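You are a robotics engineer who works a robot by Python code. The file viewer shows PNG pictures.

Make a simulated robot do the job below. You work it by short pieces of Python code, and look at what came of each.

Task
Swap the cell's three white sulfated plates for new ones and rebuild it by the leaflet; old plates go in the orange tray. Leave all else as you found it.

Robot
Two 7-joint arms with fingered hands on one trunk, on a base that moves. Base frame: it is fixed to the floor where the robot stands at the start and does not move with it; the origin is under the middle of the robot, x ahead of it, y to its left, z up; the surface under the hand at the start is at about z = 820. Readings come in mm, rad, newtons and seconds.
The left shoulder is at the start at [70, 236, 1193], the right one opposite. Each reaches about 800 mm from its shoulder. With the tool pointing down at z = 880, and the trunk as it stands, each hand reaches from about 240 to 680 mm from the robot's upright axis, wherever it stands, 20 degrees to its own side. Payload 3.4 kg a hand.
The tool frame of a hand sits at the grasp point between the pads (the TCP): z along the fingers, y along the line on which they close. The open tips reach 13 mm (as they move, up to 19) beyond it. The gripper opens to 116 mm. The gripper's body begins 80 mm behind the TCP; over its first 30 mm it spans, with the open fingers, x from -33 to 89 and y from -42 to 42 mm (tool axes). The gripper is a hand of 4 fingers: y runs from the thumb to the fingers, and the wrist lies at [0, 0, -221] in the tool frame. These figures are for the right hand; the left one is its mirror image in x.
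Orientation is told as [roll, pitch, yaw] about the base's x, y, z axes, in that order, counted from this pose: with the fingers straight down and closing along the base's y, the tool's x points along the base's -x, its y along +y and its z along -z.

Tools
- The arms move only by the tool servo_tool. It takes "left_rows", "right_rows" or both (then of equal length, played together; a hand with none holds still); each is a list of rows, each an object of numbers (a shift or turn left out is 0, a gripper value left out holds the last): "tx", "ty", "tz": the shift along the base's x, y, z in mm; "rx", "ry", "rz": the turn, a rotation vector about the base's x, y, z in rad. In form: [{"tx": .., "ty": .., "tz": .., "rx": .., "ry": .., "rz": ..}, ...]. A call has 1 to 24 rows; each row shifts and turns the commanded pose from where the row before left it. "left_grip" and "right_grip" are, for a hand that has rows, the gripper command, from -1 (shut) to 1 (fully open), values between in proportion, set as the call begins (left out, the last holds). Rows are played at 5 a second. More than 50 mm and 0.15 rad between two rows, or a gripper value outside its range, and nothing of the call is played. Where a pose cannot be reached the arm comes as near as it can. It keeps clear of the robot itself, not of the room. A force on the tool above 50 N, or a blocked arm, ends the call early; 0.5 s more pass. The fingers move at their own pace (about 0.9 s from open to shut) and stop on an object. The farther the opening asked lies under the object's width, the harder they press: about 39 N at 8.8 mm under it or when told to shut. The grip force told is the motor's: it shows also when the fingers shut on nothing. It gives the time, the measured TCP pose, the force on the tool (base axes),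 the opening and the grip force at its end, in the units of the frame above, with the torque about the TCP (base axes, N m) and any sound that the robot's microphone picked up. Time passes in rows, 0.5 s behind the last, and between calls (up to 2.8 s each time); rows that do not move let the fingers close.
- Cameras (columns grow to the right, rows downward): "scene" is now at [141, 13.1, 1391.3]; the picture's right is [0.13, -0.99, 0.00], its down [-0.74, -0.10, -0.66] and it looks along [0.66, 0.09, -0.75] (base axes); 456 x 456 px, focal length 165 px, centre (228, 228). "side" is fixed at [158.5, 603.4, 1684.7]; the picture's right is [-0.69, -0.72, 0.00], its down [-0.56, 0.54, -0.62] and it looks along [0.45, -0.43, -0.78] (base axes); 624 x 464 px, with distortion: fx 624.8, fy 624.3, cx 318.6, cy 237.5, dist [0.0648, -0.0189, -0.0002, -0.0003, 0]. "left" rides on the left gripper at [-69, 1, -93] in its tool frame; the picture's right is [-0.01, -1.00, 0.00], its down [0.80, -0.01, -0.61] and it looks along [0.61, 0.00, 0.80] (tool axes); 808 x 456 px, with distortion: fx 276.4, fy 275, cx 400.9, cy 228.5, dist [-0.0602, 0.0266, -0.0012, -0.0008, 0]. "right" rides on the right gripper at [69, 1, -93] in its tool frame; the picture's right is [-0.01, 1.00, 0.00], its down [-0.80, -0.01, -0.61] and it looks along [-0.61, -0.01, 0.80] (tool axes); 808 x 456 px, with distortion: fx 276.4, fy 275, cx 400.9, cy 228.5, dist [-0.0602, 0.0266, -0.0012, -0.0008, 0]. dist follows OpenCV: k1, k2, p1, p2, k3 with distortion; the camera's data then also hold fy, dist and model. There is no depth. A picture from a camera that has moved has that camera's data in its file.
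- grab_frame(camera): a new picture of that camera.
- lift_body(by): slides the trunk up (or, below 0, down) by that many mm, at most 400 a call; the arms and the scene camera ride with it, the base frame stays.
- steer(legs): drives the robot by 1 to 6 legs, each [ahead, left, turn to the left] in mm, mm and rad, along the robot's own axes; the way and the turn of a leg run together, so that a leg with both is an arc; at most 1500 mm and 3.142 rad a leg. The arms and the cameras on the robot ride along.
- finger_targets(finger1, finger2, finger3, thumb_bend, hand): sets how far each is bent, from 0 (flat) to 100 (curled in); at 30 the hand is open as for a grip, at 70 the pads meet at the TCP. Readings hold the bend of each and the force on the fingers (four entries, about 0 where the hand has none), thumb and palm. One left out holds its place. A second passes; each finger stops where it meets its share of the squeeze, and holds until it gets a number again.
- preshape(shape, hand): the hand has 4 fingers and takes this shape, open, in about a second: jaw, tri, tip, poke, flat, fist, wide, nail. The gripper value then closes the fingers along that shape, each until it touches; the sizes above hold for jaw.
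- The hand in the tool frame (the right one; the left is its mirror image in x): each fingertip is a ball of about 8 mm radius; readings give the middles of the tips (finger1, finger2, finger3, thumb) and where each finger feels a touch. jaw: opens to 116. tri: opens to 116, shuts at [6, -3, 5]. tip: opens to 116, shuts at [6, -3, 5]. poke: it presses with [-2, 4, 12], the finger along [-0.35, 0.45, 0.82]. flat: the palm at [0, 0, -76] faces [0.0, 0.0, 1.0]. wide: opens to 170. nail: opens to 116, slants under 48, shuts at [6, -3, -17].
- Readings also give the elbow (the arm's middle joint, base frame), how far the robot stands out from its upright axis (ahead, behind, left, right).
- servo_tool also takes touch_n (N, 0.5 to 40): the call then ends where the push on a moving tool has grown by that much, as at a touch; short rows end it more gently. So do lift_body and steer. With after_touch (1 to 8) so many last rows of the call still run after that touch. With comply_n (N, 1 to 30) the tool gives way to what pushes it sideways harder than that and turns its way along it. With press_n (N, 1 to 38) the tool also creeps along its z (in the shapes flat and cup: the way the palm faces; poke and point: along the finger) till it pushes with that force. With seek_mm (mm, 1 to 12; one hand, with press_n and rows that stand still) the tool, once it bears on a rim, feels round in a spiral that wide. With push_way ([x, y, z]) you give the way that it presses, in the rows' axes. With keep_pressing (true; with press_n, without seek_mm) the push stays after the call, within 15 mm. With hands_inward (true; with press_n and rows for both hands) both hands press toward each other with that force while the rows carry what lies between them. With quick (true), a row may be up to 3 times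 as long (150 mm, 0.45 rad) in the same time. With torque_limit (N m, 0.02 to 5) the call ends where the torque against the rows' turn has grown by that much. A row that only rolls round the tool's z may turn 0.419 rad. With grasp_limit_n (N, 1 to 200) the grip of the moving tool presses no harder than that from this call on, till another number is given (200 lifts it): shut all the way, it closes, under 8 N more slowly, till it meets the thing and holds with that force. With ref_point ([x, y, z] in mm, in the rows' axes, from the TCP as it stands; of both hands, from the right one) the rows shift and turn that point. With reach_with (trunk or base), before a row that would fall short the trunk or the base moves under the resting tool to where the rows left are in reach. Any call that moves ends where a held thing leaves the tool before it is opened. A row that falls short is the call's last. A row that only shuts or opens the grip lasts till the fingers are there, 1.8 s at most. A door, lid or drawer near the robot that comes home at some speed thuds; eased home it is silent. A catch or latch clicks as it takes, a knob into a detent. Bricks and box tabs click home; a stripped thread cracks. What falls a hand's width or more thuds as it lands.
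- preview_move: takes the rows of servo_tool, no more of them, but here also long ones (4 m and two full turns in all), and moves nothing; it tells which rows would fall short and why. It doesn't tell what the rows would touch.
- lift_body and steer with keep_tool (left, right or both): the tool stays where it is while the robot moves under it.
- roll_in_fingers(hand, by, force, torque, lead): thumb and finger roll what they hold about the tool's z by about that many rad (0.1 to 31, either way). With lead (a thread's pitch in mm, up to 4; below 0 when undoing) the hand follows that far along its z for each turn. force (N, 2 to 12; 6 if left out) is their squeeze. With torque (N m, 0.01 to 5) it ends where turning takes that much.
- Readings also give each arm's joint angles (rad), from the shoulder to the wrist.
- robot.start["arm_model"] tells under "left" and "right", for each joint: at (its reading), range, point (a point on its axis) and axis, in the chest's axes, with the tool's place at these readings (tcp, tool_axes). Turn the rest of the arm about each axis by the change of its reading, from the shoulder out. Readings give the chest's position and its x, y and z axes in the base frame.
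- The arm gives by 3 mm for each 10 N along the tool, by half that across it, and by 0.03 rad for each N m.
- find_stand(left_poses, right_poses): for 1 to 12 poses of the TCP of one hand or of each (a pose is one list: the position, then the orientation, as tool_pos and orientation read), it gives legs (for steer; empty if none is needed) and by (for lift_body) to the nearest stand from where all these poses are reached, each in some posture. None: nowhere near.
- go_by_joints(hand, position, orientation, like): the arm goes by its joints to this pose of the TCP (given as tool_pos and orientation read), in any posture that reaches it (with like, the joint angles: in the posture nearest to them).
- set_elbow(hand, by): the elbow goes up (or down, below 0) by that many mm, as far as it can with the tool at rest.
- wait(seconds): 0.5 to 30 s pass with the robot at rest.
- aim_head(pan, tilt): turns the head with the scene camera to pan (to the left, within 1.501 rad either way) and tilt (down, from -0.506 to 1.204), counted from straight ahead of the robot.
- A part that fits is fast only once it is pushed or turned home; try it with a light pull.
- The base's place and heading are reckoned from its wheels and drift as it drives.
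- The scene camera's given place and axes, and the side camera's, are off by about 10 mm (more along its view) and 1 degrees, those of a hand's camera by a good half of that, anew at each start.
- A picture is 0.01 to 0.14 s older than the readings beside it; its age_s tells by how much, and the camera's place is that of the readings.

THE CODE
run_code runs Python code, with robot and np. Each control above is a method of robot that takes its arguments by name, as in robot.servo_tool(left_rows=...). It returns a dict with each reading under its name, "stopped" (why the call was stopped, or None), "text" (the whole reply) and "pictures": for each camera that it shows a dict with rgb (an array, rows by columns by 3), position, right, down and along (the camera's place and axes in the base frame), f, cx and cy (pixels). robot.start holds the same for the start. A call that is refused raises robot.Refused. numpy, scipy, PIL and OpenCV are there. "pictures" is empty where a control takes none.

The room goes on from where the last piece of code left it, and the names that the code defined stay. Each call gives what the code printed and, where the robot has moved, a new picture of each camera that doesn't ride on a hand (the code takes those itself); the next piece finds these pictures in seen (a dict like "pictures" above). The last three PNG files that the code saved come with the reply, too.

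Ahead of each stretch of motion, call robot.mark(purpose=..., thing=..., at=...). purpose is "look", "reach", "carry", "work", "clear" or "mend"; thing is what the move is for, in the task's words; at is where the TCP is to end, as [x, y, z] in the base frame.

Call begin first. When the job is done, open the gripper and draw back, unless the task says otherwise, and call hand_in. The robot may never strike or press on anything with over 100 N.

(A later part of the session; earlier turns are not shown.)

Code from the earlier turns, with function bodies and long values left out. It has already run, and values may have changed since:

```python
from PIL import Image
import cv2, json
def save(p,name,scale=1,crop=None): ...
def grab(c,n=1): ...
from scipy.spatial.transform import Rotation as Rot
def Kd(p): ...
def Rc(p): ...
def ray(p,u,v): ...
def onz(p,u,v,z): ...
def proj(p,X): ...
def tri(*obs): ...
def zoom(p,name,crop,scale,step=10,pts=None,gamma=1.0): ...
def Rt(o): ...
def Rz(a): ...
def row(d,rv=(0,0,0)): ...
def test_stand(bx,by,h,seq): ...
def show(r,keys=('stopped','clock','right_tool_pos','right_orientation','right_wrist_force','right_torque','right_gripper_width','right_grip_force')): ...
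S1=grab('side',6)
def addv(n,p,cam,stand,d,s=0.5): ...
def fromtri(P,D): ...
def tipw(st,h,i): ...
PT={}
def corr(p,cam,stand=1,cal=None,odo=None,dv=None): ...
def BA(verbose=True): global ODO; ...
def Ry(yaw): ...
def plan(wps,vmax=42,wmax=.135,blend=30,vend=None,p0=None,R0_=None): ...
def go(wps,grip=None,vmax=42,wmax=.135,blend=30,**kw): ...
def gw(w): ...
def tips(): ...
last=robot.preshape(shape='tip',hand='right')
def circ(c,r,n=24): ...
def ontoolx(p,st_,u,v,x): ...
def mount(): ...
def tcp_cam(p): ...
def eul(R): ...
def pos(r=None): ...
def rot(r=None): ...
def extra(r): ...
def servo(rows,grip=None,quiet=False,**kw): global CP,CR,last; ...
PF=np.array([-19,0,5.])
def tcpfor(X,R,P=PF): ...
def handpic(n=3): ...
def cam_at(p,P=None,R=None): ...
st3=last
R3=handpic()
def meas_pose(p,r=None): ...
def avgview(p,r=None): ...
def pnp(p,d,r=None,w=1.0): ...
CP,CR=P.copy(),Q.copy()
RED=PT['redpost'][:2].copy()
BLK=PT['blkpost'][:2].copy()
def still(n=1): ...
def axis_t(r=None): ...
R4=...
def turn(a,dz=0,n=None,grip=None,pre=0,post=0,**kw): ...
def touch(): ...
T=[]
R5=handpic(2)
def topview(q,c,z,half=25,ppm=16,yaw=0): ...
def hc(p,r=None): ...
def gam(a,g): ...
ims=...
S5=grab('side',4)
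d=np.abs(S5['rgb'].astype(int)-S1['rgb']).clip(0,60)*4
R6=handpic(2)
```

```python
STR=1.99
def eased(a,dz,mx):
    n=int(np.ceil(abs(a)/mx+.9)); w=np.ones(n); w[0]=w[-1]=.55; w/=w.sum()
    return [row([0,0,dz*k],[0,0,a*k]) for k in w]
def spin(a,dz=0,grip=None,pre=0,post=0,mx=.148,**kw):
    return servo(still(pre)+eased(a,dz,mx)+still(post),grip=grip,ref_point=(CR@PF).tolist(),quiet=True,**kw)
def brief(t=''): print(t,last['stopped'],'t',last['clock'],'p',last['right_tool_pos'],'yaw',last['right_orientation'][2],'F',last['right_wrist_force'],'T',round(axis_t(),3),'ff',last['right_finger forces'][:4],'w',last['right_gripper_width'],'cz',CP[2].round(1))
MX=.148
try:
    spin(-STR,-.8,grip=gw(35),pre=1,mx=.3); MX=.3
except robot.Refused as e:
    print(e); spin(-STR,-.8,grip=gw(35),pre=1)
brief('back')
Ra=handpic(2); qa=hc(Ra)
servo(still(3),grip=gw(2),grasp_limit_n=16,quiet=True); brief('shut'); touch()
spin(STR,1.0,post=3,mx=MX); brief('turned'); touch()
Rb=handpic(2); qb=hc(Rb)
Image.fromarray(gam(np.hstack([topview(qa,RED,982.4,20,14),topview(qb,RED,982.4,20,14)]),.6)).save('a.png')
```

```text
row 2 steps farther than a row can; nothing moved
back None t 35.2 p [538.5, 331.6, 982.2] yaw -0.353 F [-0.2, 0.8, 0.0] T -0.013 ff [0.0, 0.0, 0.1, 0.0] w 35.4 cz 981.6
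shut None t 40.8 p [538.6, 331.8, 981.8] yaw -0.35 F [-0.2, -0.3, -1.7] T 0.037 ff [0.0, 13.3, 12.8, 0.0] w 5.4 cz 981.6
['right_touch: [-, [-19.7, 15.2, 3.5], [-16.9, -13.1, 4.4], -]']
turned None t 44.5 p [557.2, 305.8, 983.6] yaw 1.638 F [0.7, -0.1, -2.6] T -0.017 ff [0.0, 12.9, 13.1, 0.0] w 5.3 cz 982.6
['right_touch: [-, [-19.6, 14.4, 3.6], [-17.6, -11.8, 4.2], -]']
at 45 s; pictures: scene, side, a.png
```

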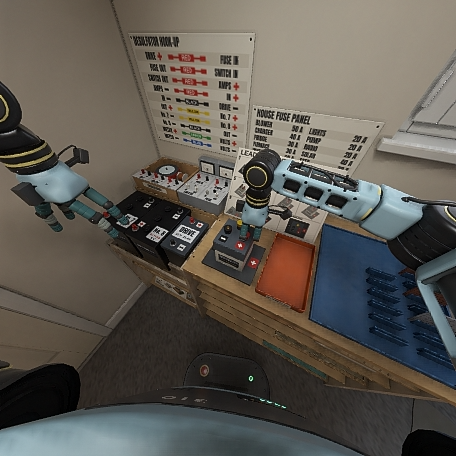

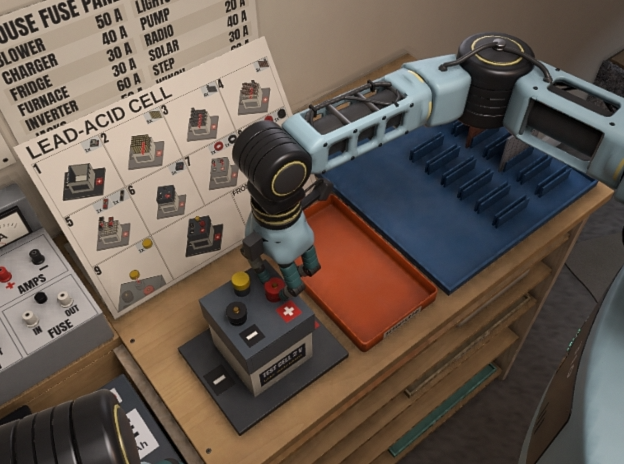

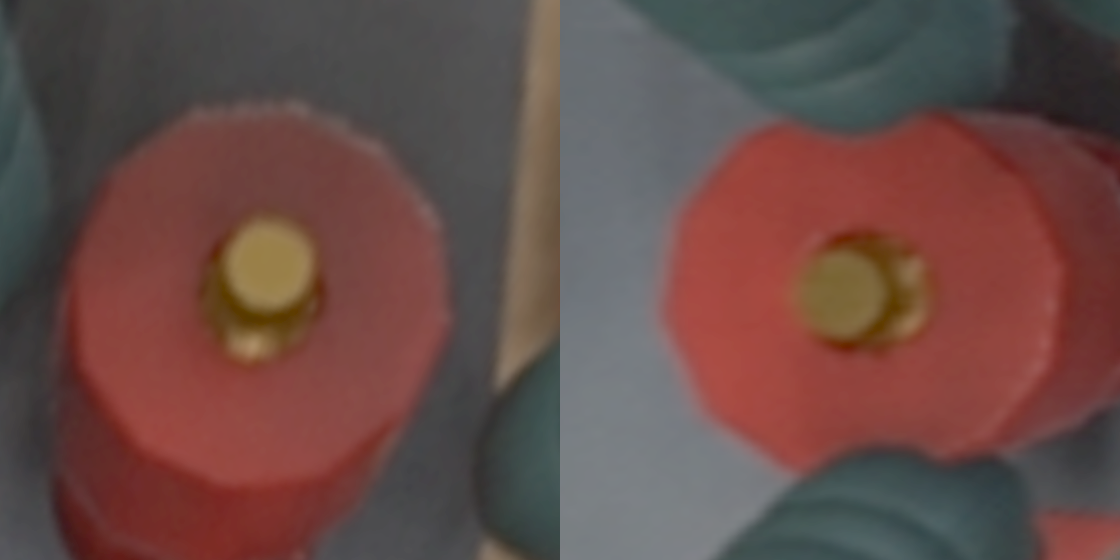

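```python
def unscrew(nmax,k0,extra0=.45,rise=.55,pull=1.0):
    ex=extra0
    for k in range(nmax):
        spin(-STR,-ex,grip=gw(35),pre=1)
        if last['stopped']: brief('back'); return False
        spin(STR,rise+pull,grip=gw(2),pre=2,post=3,grasp_limit_n=16); brief(f'stroke {k0+k}'); ex=pull
        if last['stopped'] or last['right_wrist_force'][2]>-1.3: return True
    return False
print(unscrew(4,3))
Rb=handpic(2); qb=hc(Rb)
Image.fromarray(gam(topview(qb,RED,984,20,14),.6)).save('a.png'); save(Rb,'b.png',4,(280,100,540,300))
```

```text
stroke 3 None t 57.8 p [556.6, 307.2, 985.2] yaw 1.636 F [0.1, 0.8, -2.2] T -0.037 ff [0.0, 14.9, 14.8, 0.0] w 6.7 cz 983.7
stroke 4 None t 71.1 p [558.2, 308.5, 982.5] yaw 1.641 F [0.1, -0.2, -1.5] T -0.018 ff [0.1, 13.2, 13.4, 0.0] w 8.4 cz 984.3
stroke 5 None t 84.5 p [558.3, 306.7, 984.2] yaw 1.638 F [0.2, -0.1, -3.9] T -0.046 ff [0.0, 13.6, 13.8, 0.0] w 6.5 cz 984.8
stroke 6 None t 97.8 p [557.1, 305.8, 985.1] yaw 1.637 F [-0.6, 0.3, -3.6] T -0.051 ff [0.1, 12.7, 12.8, 0.0] w 5.1 cz 985.4
False
at 98 s; pictures: scene, side, a.png, b.png
```

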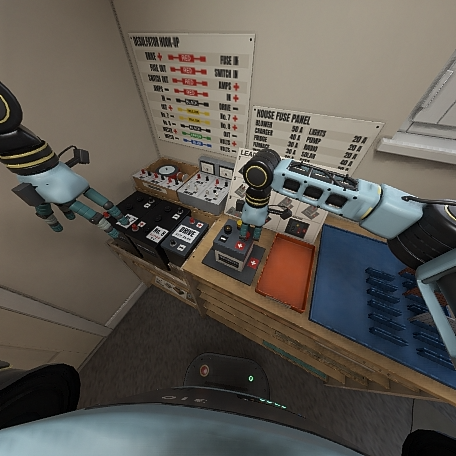

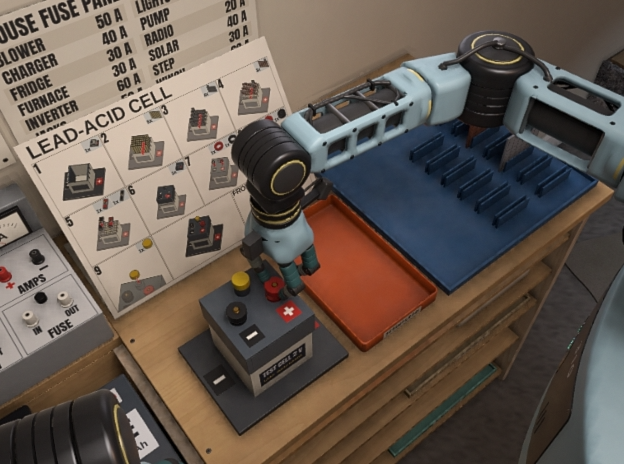

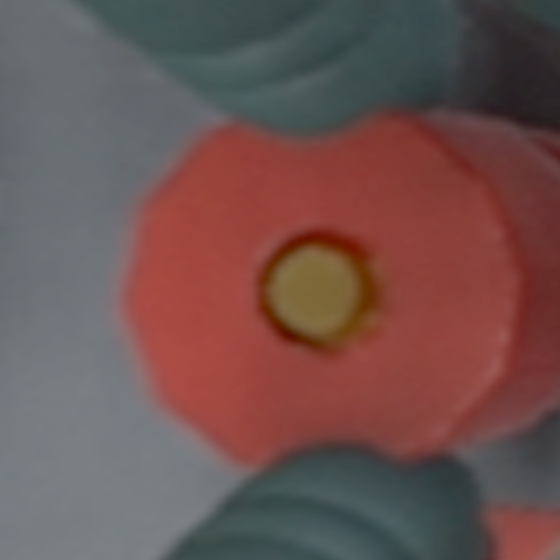

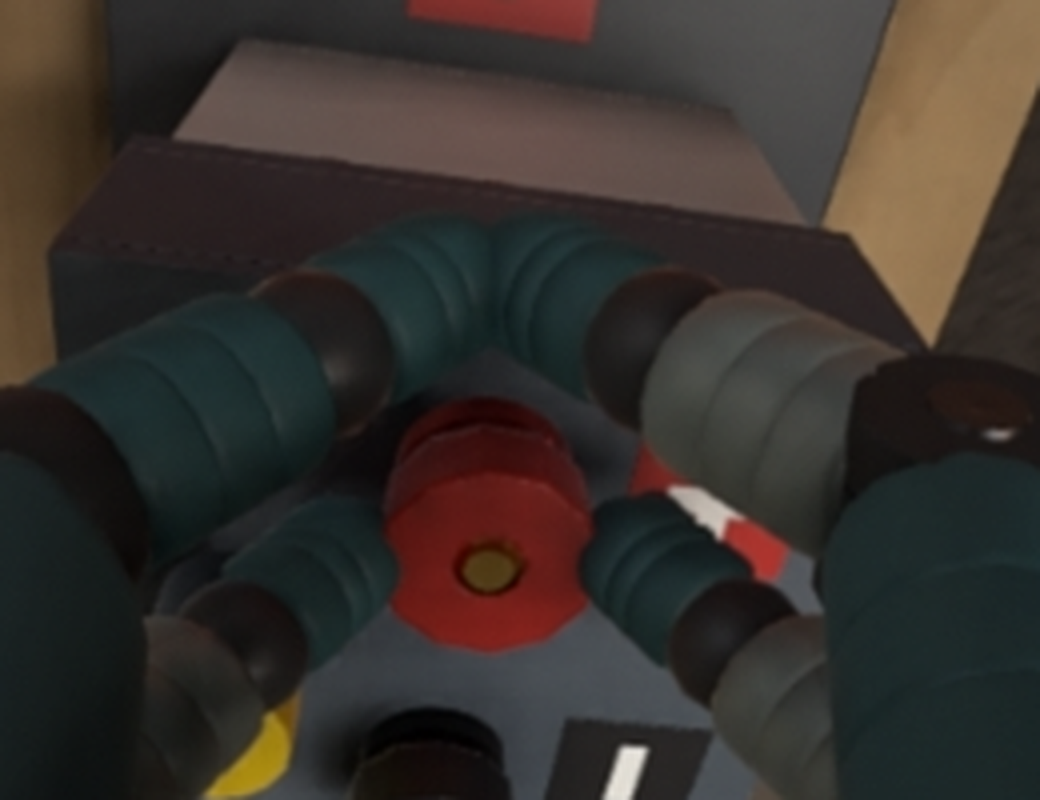

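```python
import time; t0=time.time()
print(unscrew(6,7,extra0=1.4,rise=.475,pull=1.5)); print(time.time()-t0)
Rb=handpic(2); qb=hc(Rb)
save(Rb,'b.png',4,(280,100,540,300))
```

```text
stroke 7 None t 111.3 p [557.7, 306.7, 984.3] yaw 1.64 F [0.5, 1.4, -1.1] T -0.039 ff [0.1, 14.5, 14.4, 0.0] w 5.7 cz 986.0
True
35.26532745361328
at 111 s; pictures: scene, side, b.png
```

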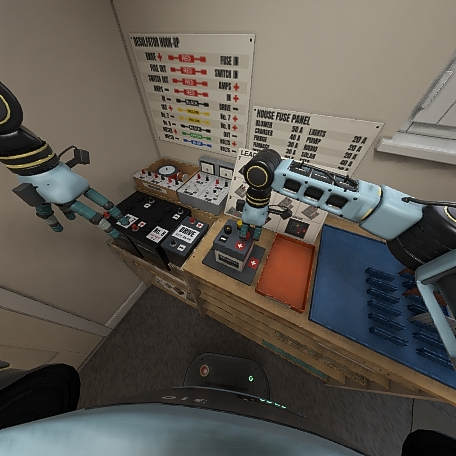

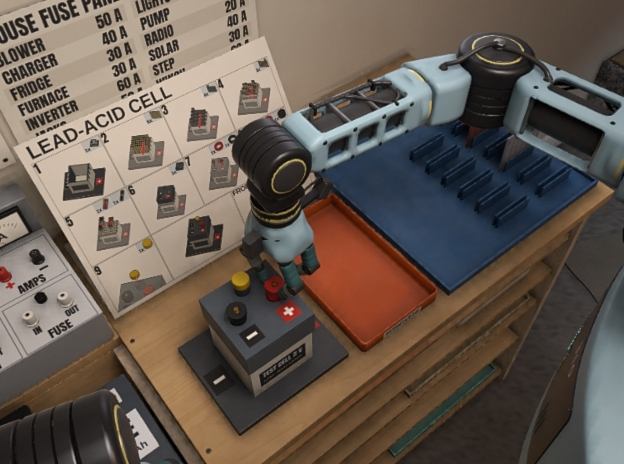

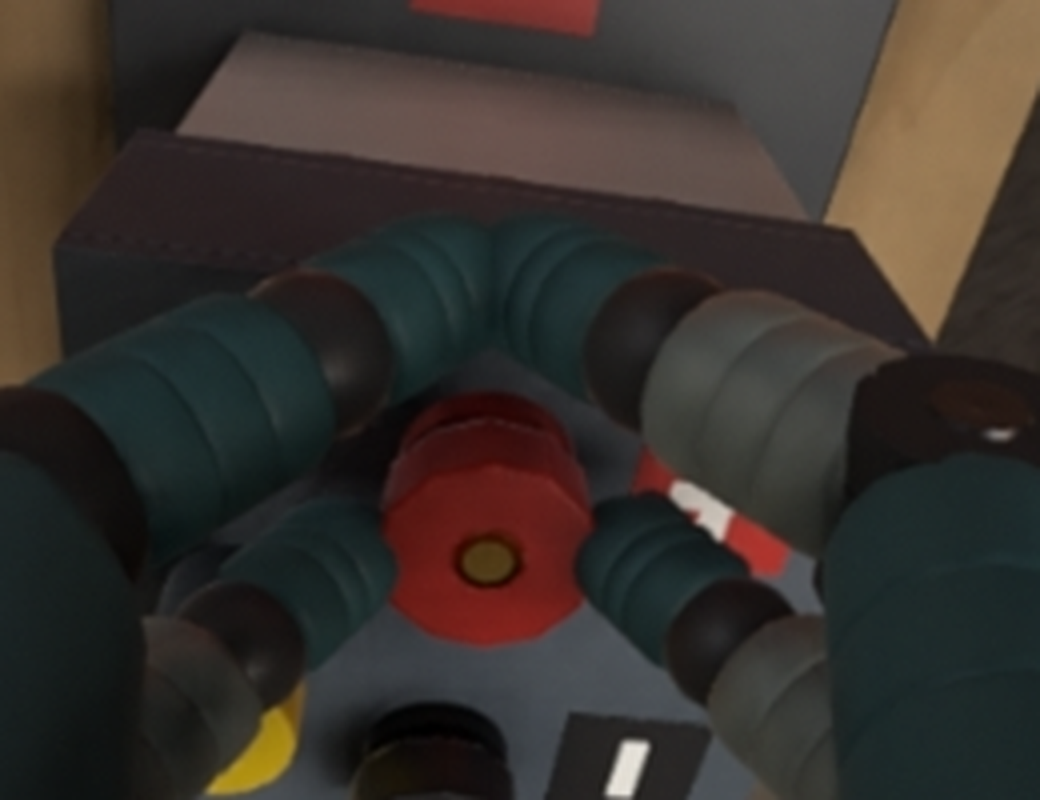

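```python
servo([row([0,0,1]),row([0,0,1])]+still(3),quiet=True); brief('pull')
Rb=handpic(2); save(Rb,'b.png',4,(280,100,540,300))
```

```text
pull None t 112.4 p [558.9, 307.3, 986.0] yaw 1.638 F [0.3, 1.3, -5.7] T -0.033 ff [0.1, 13.4, 13.8, 0.0] w 5.6 cz 988.0
at 112 s; pictures: scene, side, b.png
```

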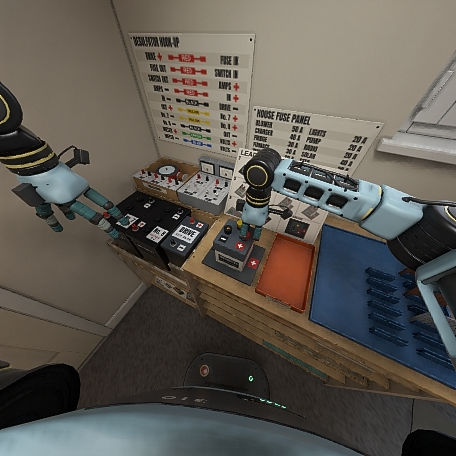

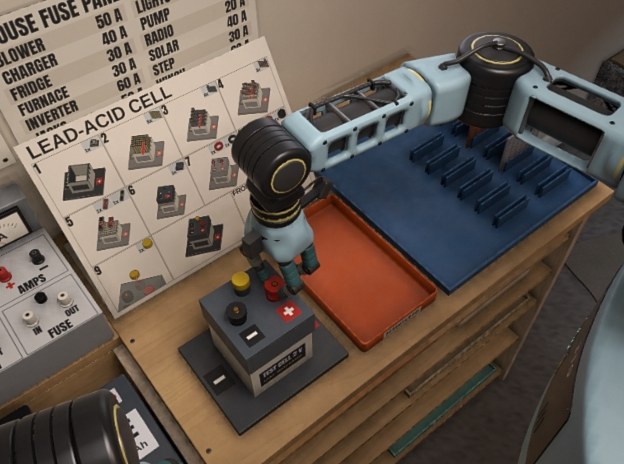

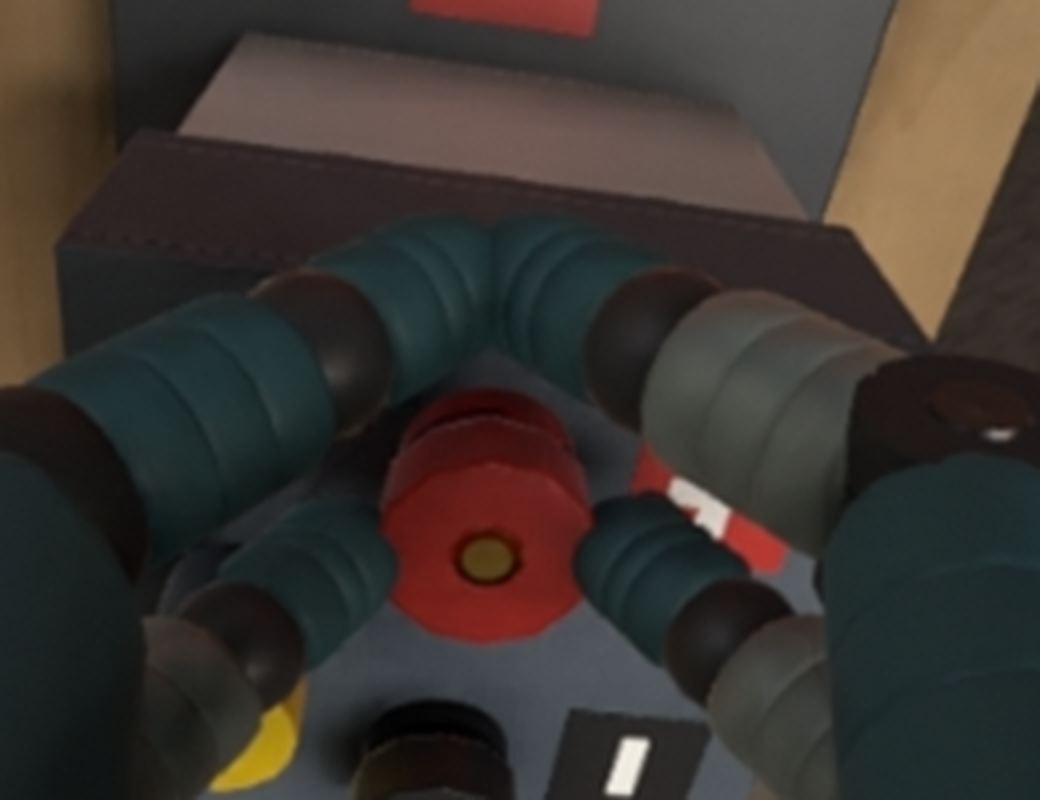

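```python
print(unscrew(6,8,extra0=3.9,rise=.43,pull=2.5))
Rb=handpic(2); qb=hc(Rb)
save(Rb,'b.png',4,(280,100,540,300))
```

```text
stroke 8 None t 126.7 p [557.5, 306.4, 985.4] yaw 1.638 F [-1.5, 0.2, -4.1] T -0.068 ff [0.1, 13.1, 12.3, 0.1] w 5.9 cz 987.0
stroke 9 None t 140.3 p [558.4, 306.3, 985.1] yaw 1.639 F [-0.4, 1.1, -3.7] T -0.026 ff [0.1, 12.7, 12.3, 0.0] w 5.8 cz 987.4
stroke 10 None t 153.9 p [558.2, 307.1, 985.1] yaw 1.639 F [0.6, -0.2, -2.8] T 0.011 ff [0.0, 13.2, 13.1, 0.0] w 8.3 cz 987.9
stroke 11 None t 167.2 p [558.0, 306.4, 984.5] yaw 1.644 F [-1.4, 0.3, -3.7] T -0.046 ff [0.0, 14.2, 13.4, 0.0] w 5.9 cz 988.3
stroke 12 None t 180.7 p [558.9, 307.6, 983.9] yaw 1.638 F [-1.3, 0.6, -3.6] T -0.044 ff [0.0, 14.5, 13.1, 0.0] w 6.9 cz 988.7
stroke 13 None t 191.9 p [558.6, 307.3, 986.0] yaw 1.643 F [-0.6, 1.1, -0.1] T 0.03 ff [0.0, 14.2, 13.3, 0.0] w 4.0 cz 989.1
True
at 192 s; pictures: scene, side, b.png
```

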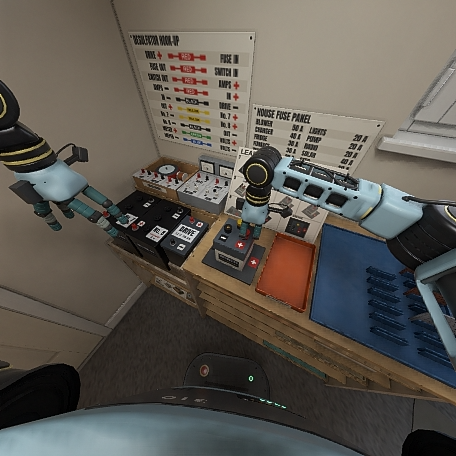

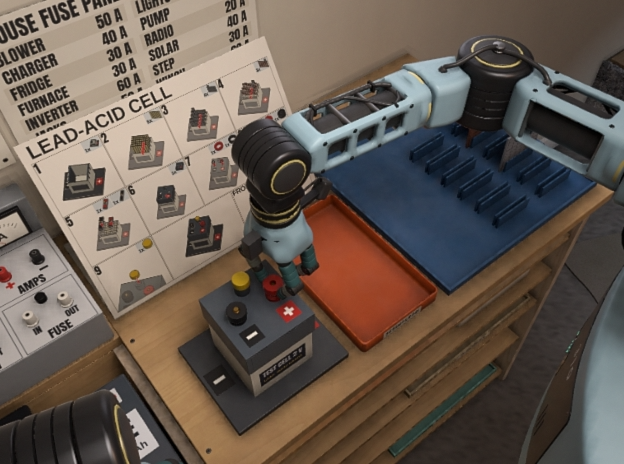

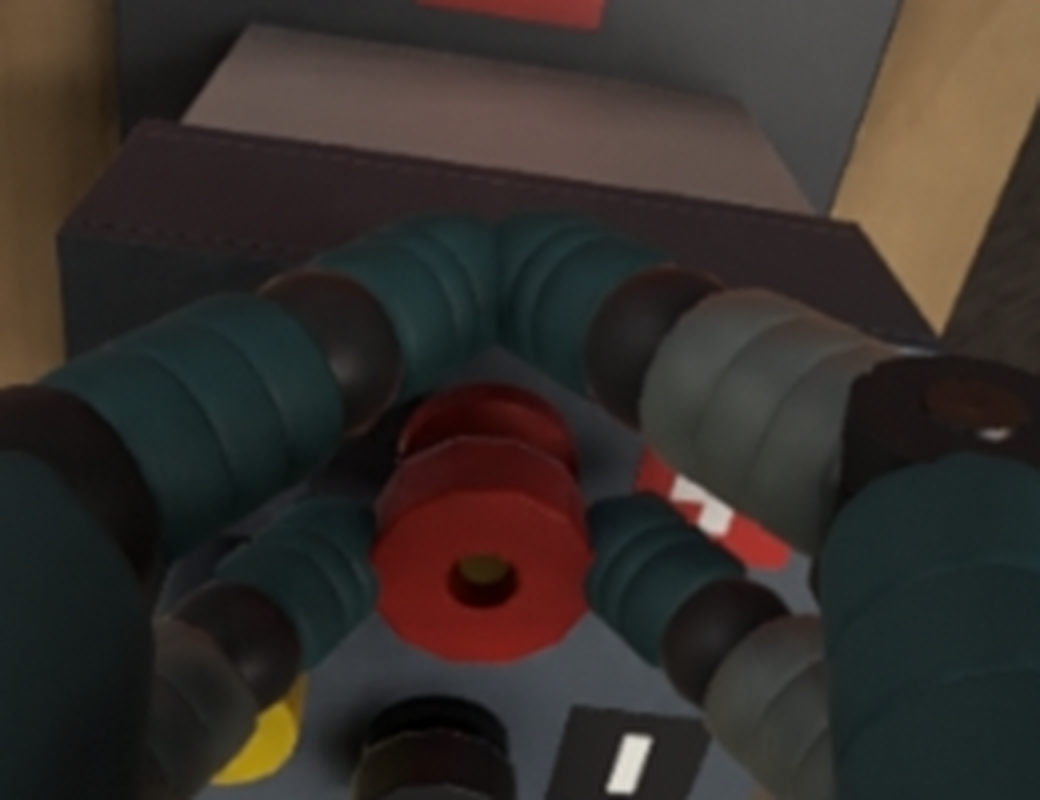

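```python
def resync(p=None):
    global CP,CR
    p=p or handpic(1); CP,CR=meas_pose(p); return p
resync(Rb)
robot.mark(purpose='carry',thing='red nut',at=[505,20,835])
servo([row([0,0,3])]*2+[row([0,0,4])]*4,touch_n=5); brief()
Rb=handpic(3); save(Rb,'b.png',4,(280,100,540,300))
Sb=grab('side',3); zoom(Sb,'a.png',(215,240,330,335),10,gamma=.7)
```

```text
{'stopped': None, 'clock': 193.7, 'tool_pos': [558.3, 307.7, 1009.4], 'orientation': [0.003, 0.004, 1.641], 'wrist_force': [-0.3, -0.2, 0.2], 'torque': [-0.01, -0.02, -0.03], 'gripper_width': 4.0, 'grip_force': 16.0}
   cmd [ 559.1  307.1 1008.1] [0.001 0.003 1.643]
 None t 193.7 p [558.3, 307.7, 1009.4] yaw 1.641 F [-0.3, -0.2, 0.2] T -0.036 ff [0.0, 13.6, 13.6, 0.1] w 4.0 cz 1008.1
at 194 s; pictures: scene, side, b.png, a.png
```

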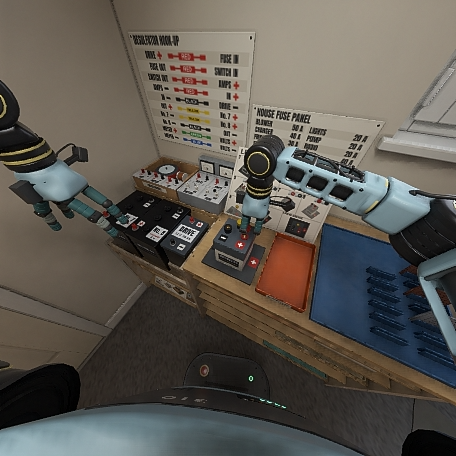

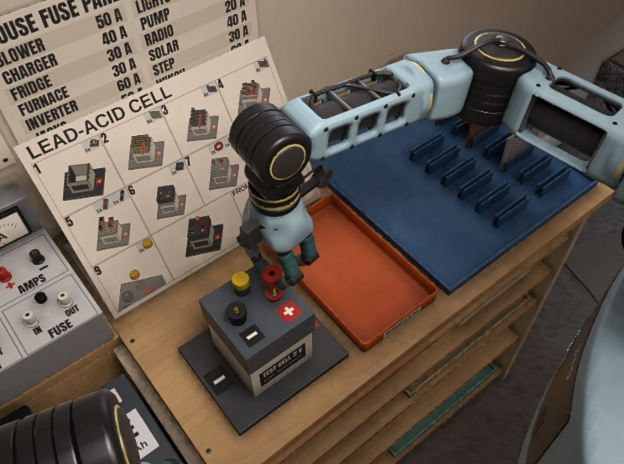

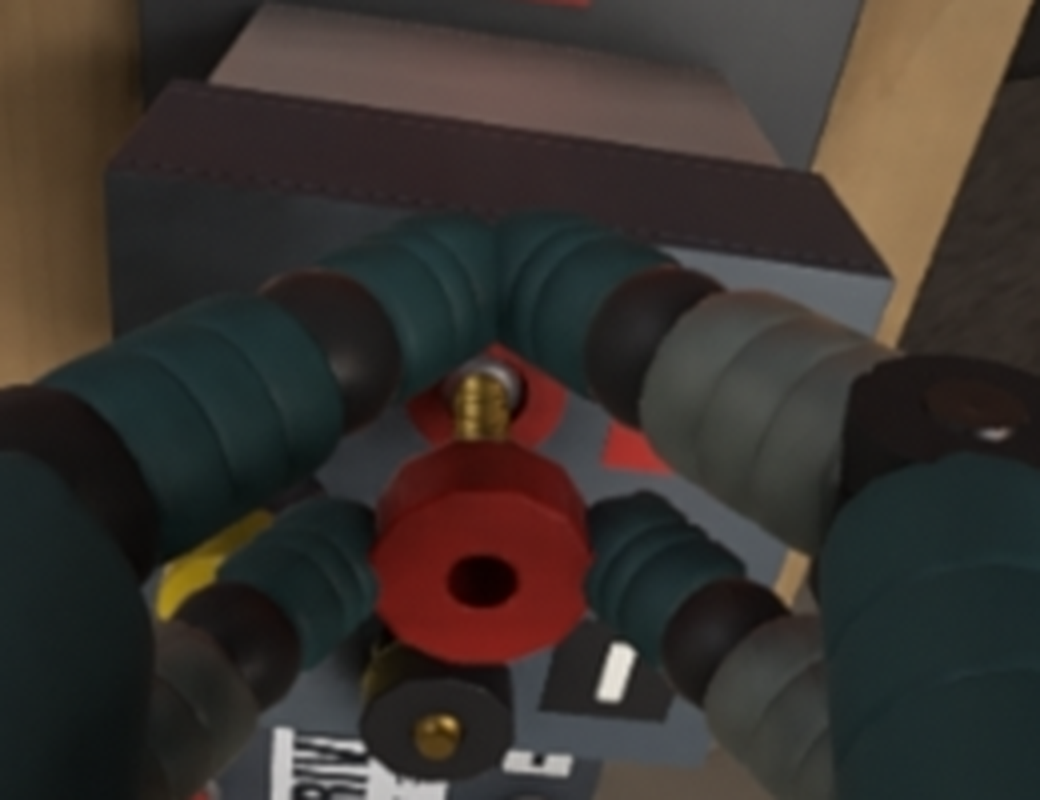

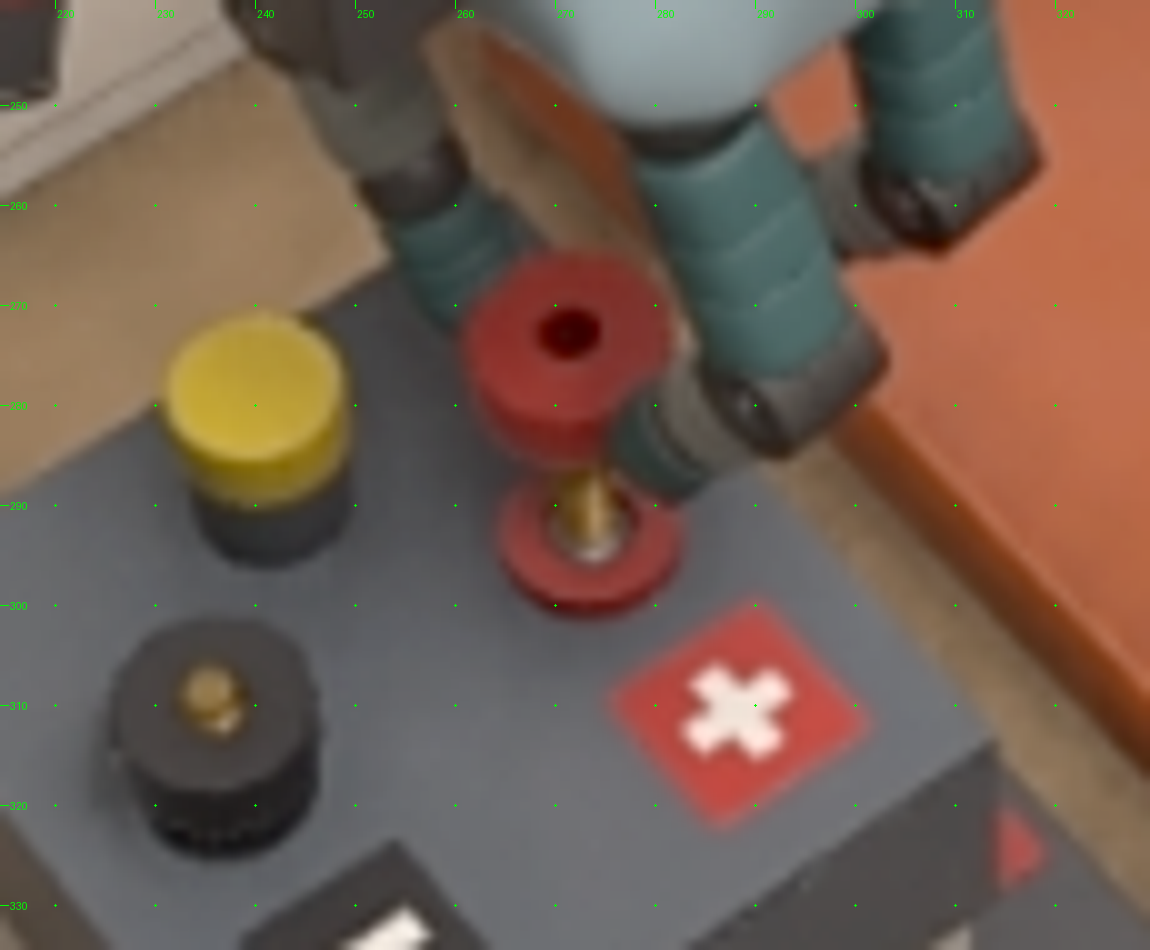

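```python
YT=-.083
def tray(u,v,z): return np.array([434.7,67.3,0])+Rz(YT)@np.array([u,v,0])+np.array([0,0,z])
def intool(p,u,v,x=None,z=None):
    q=cam_at(p,np.zeros(3),np.eye(3)); o,r=ray(q,u,v)
    return o+r*((x-o[0])/r[0] if x is not None else (z-o[2])/r[2])
print('nut top in tool',intool(Rb,400.6,245,x=-19), tri((corr(Sb,'side',None),271.3,272.8),(hc(Rb),400.6,245)))
SPOT={'rednut':tray(95,-45,0),'blknut':tray(95,-115,0),'redw':tray(55,-45,0),'blkw':tray(55,-115,0)}
T=SPOT['rednut']
robot.mark(purpose='carry',thing='red nut',at=tcpfor(T+[0,0,832],Ry(YT)).tolist())
go([(pos()+[0,-40,12],Ry(1.45)),(tcpfor(T+[0,30,920],Ry(YT)),Ry(YT)),(tcpfor(T+[0,0,846],Ry(YT)),Ry(YT))],blend=50)
Rb=handpic(2); save(Rb,'b.png',2)
```

```text
nut top in tool [-19.           0.14570185   0.0159277 ] (array([ 557.31146883,  324.92129417, 1010.26643296]), [0.0, 0.0])
{'stopped': None, 'clock': 198.2, 'tool_pos': [510.2, 15.2, 849.9], 'orientation': [0.007, 0.002, -0.084], 'wrist_force': [1.7, -0.9, -0.6], 'torque': [-0.02, -0.01, -0.01], 'gripper_width': 4.0, 'grip_force': 15.9}
   cmd [506.7  16.2 851. ] [ 0.     0.    -0.083]
at 198 s; pictures: scene, side, b.png
```

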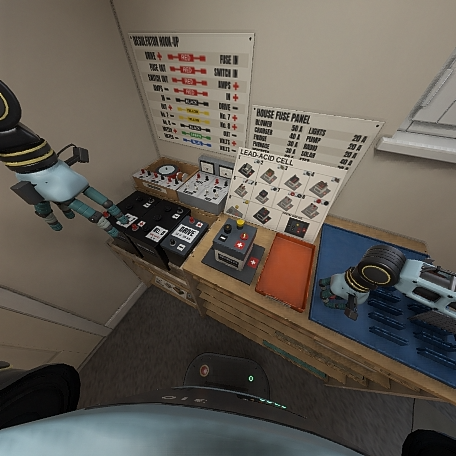

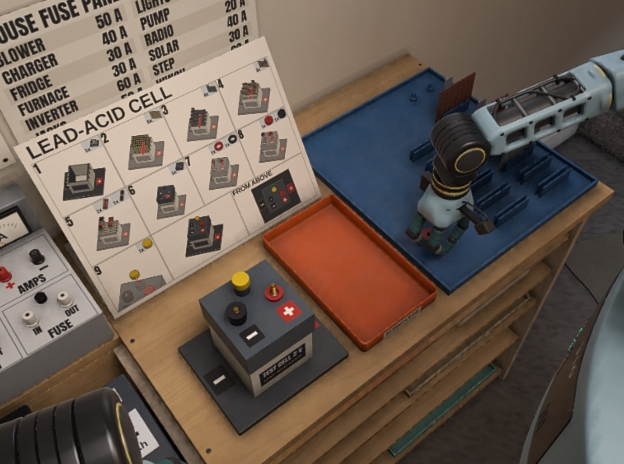

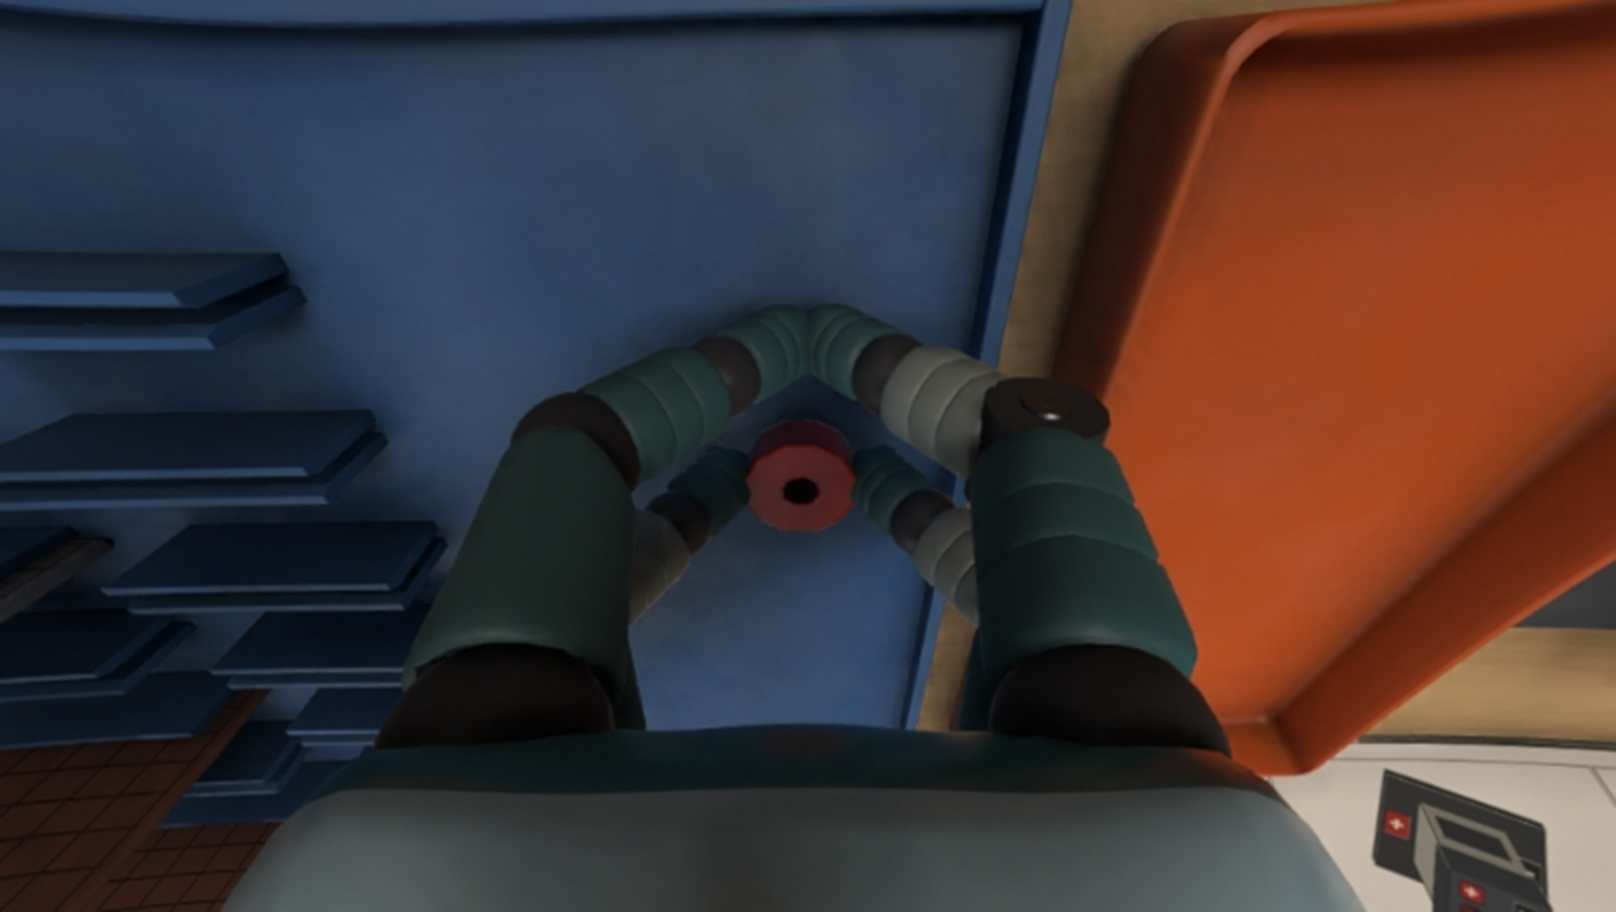

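```python
print(last['right_elbow'],last['right_joint angles'],last['chest position'])
Rt1=Rb; Rt1v=avgview(Rb); st_t1=last
resync(Rb)
servo([row([0,0,-3])]*3+[row([0,0,-1.5])]*8,touch_n=2.5); brief(); touch(); tips()
```

```text
[354.2, -235.4, 1161.2] [1.196, 1.372, -1.588, 2.185, 1.283, -1.297, -0.377] [88.5, 210.6, 1189.9]
{'stopped': "stopped in row 7 (right hand): the force on the tool changed by as much as was asked; the commanded pose now lies on the row's line, as far along as the tool got", 'clock': 200.1, 'tool_pos': [506.3, 17.7, 841.3], 'orientation': [0.007, 0.002, -0.084], 'wrist_force': [0.6, 0.2, 0.5], 'torque': [0.0, 0.01, 0.0], 'gripper_width': 4.0, 'grip_force': 16.0}
   cmd [506.3  17.7 841.3] [ 0.007  0.002 -0.084]
["stopped in row 7 (right hand): the force on the tool changed by as much as was asked; the commanded pose now lies on the row's line, as far along as the tool got"]
 stopped in row 7 (right hand): the force on the tool changed by as much as was asked; the commanded pose now lies on the row's line, as far along as the tool got t 200.1 p [506.3, 17.7, 841.3] yaw -0.084 F [0.6, 0.2, 0.5] T -0.005 ff [0.0, 13.5, 13.6, 0.0] w 4.0 cz 841.3
['right_touch: [-, [-18.4, 12.3, 4.3], [-19.2, -12.9, 4.2], -]']
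tips [[18.6, 5.4, 4.7], [-18.9, 17.4, 4.6], [-19.2, -17.6, 3.5], [19.1, -4.1, 3.8]] bend [71.0, 63.0, 63.0, 70.0] ff [0.0, 13.5, 13.6, 0.0, 0.1, 0.1]
at 200 s; pictures: scene, side
```

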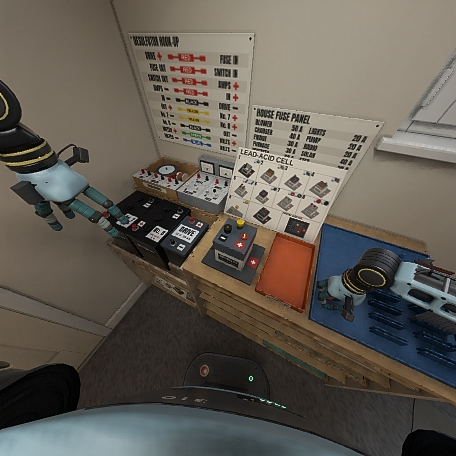

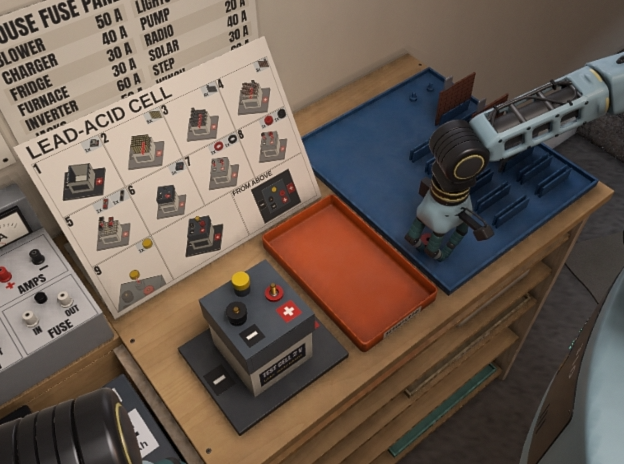

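```python
def grab(c,n=1):
    acc=None
    for i in range(n):
        r=robot.grab_frame(camera=c); p=r['pictures'][c]
        acc=p['rgb'].astype(float) if acc is None else acc+p['rgb']
    p=dict(p); p['rgb']=(acc/n).round().astype(np.uint8); p['rd']={k:v for k,v in r.items() if k!='pictures'}; return p
def meas_pose(p,r=None):
    r=r or (p['rd'] if 'right_tool_pos' in p.get('rd',{}) else last); t,R=tcp_cam(p)
    return (t+pos(r))/2, Rot.from_matrix([R,rot(r)]).mean().as_matrix()
servo([row([0,0,-1.5])]+still(3),quiet=True); brief(); touch()
p=handpic(1); print(p['rd'].keys(), tcp_cam(p)[0], p['rd'].get('right_tool_pos'))
```

```text
None t 201.0 p [506.3, 17.7, 841.1] yaw -0.086 F [0.3, -0.6, 6.5] T 0.021 ff [0.0, 13.5, 13.7, 0.0] w 3.9 cz 839.8
['right_touch: [-, [-18.2, 13.5, 3.6], [-18.1, -12.8, 4.0], -]']
dict_keys(['stopped', 'text', 'taken']) [508.06044659  16.79068583 838.98700858] None
at 201 s; pictures: scene, side
```

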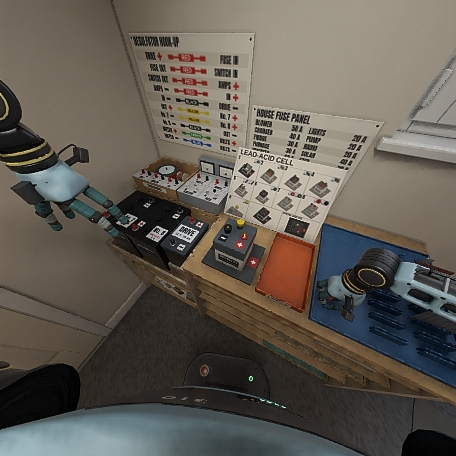

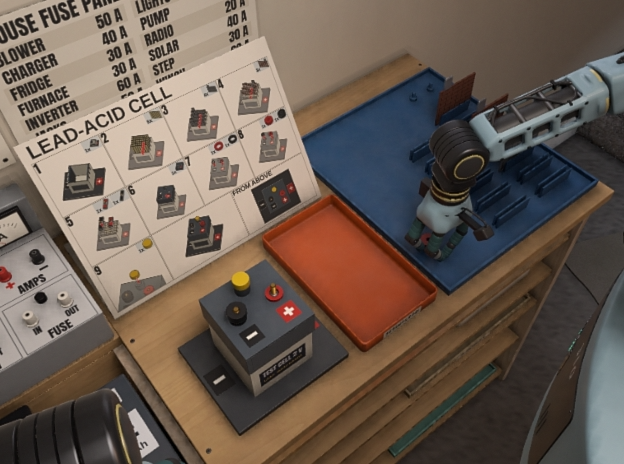

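```python
PLACED={'rednut':(CP+CR@PF+[0,0,.5],CR.copy())}
Yb=np.radians(-103.6)
robot.mark(purpose='clear',thing='red nut',at=(pos()+[0,0,30]).tolist())
servo([row([0,0,1])]+still(1),grip=gw(38),quiet=True)
robot.mark(purpose='reach',thing='black nut',at=tcpfor([*BLK,977],Ry(Yb)).tolist())
def goto(wps,settle=2,grip=None,vmax=42,wmax=.135,blend=30,**kw): return servo(plan(wps,vmax,wmax,blend)+still(settle),grip,**kw)
goto([(pos()+[0,0,50],Ry(YT)),([530,200,1040],Ry(-.9)),(tcpfor([*BLK,1035],Ry(Yb)),Ry(Yb)),(tcpfor([*BLK,1003],Ry(Yb)),Ry(Yb))],blend=45)
Rk=handpic(3); q=hc(Rk)
zoom(Rk,'a.png',(250,60,560,330),4.5,gamma=.7,pts=np.vstack([proj(q,circ([*BLK,980.7],14,12)),proj(q,[PT[k] for k in ['redpost','blkpost','yellow','lid+','lid-','lidBL','lidFL']])]))
```

```text
{'stopped': None, 'clock': 206.7, 'tool_pos': [566.0, 401.7, 1005.5], 'orientation': [-0.001, -0.003, -1.815], 'wrist_force': [-0.7, -0.8, 0.2], 'torque': [0.0, 0.0, -0.01], 'gripper_width': 37.9, 'grip_force': 0.0}
   cmd [ 565.7  403.2 1008. ] [ 0.     0.    -1.808]
at 207 s; pictures: scene, side, a.png
```

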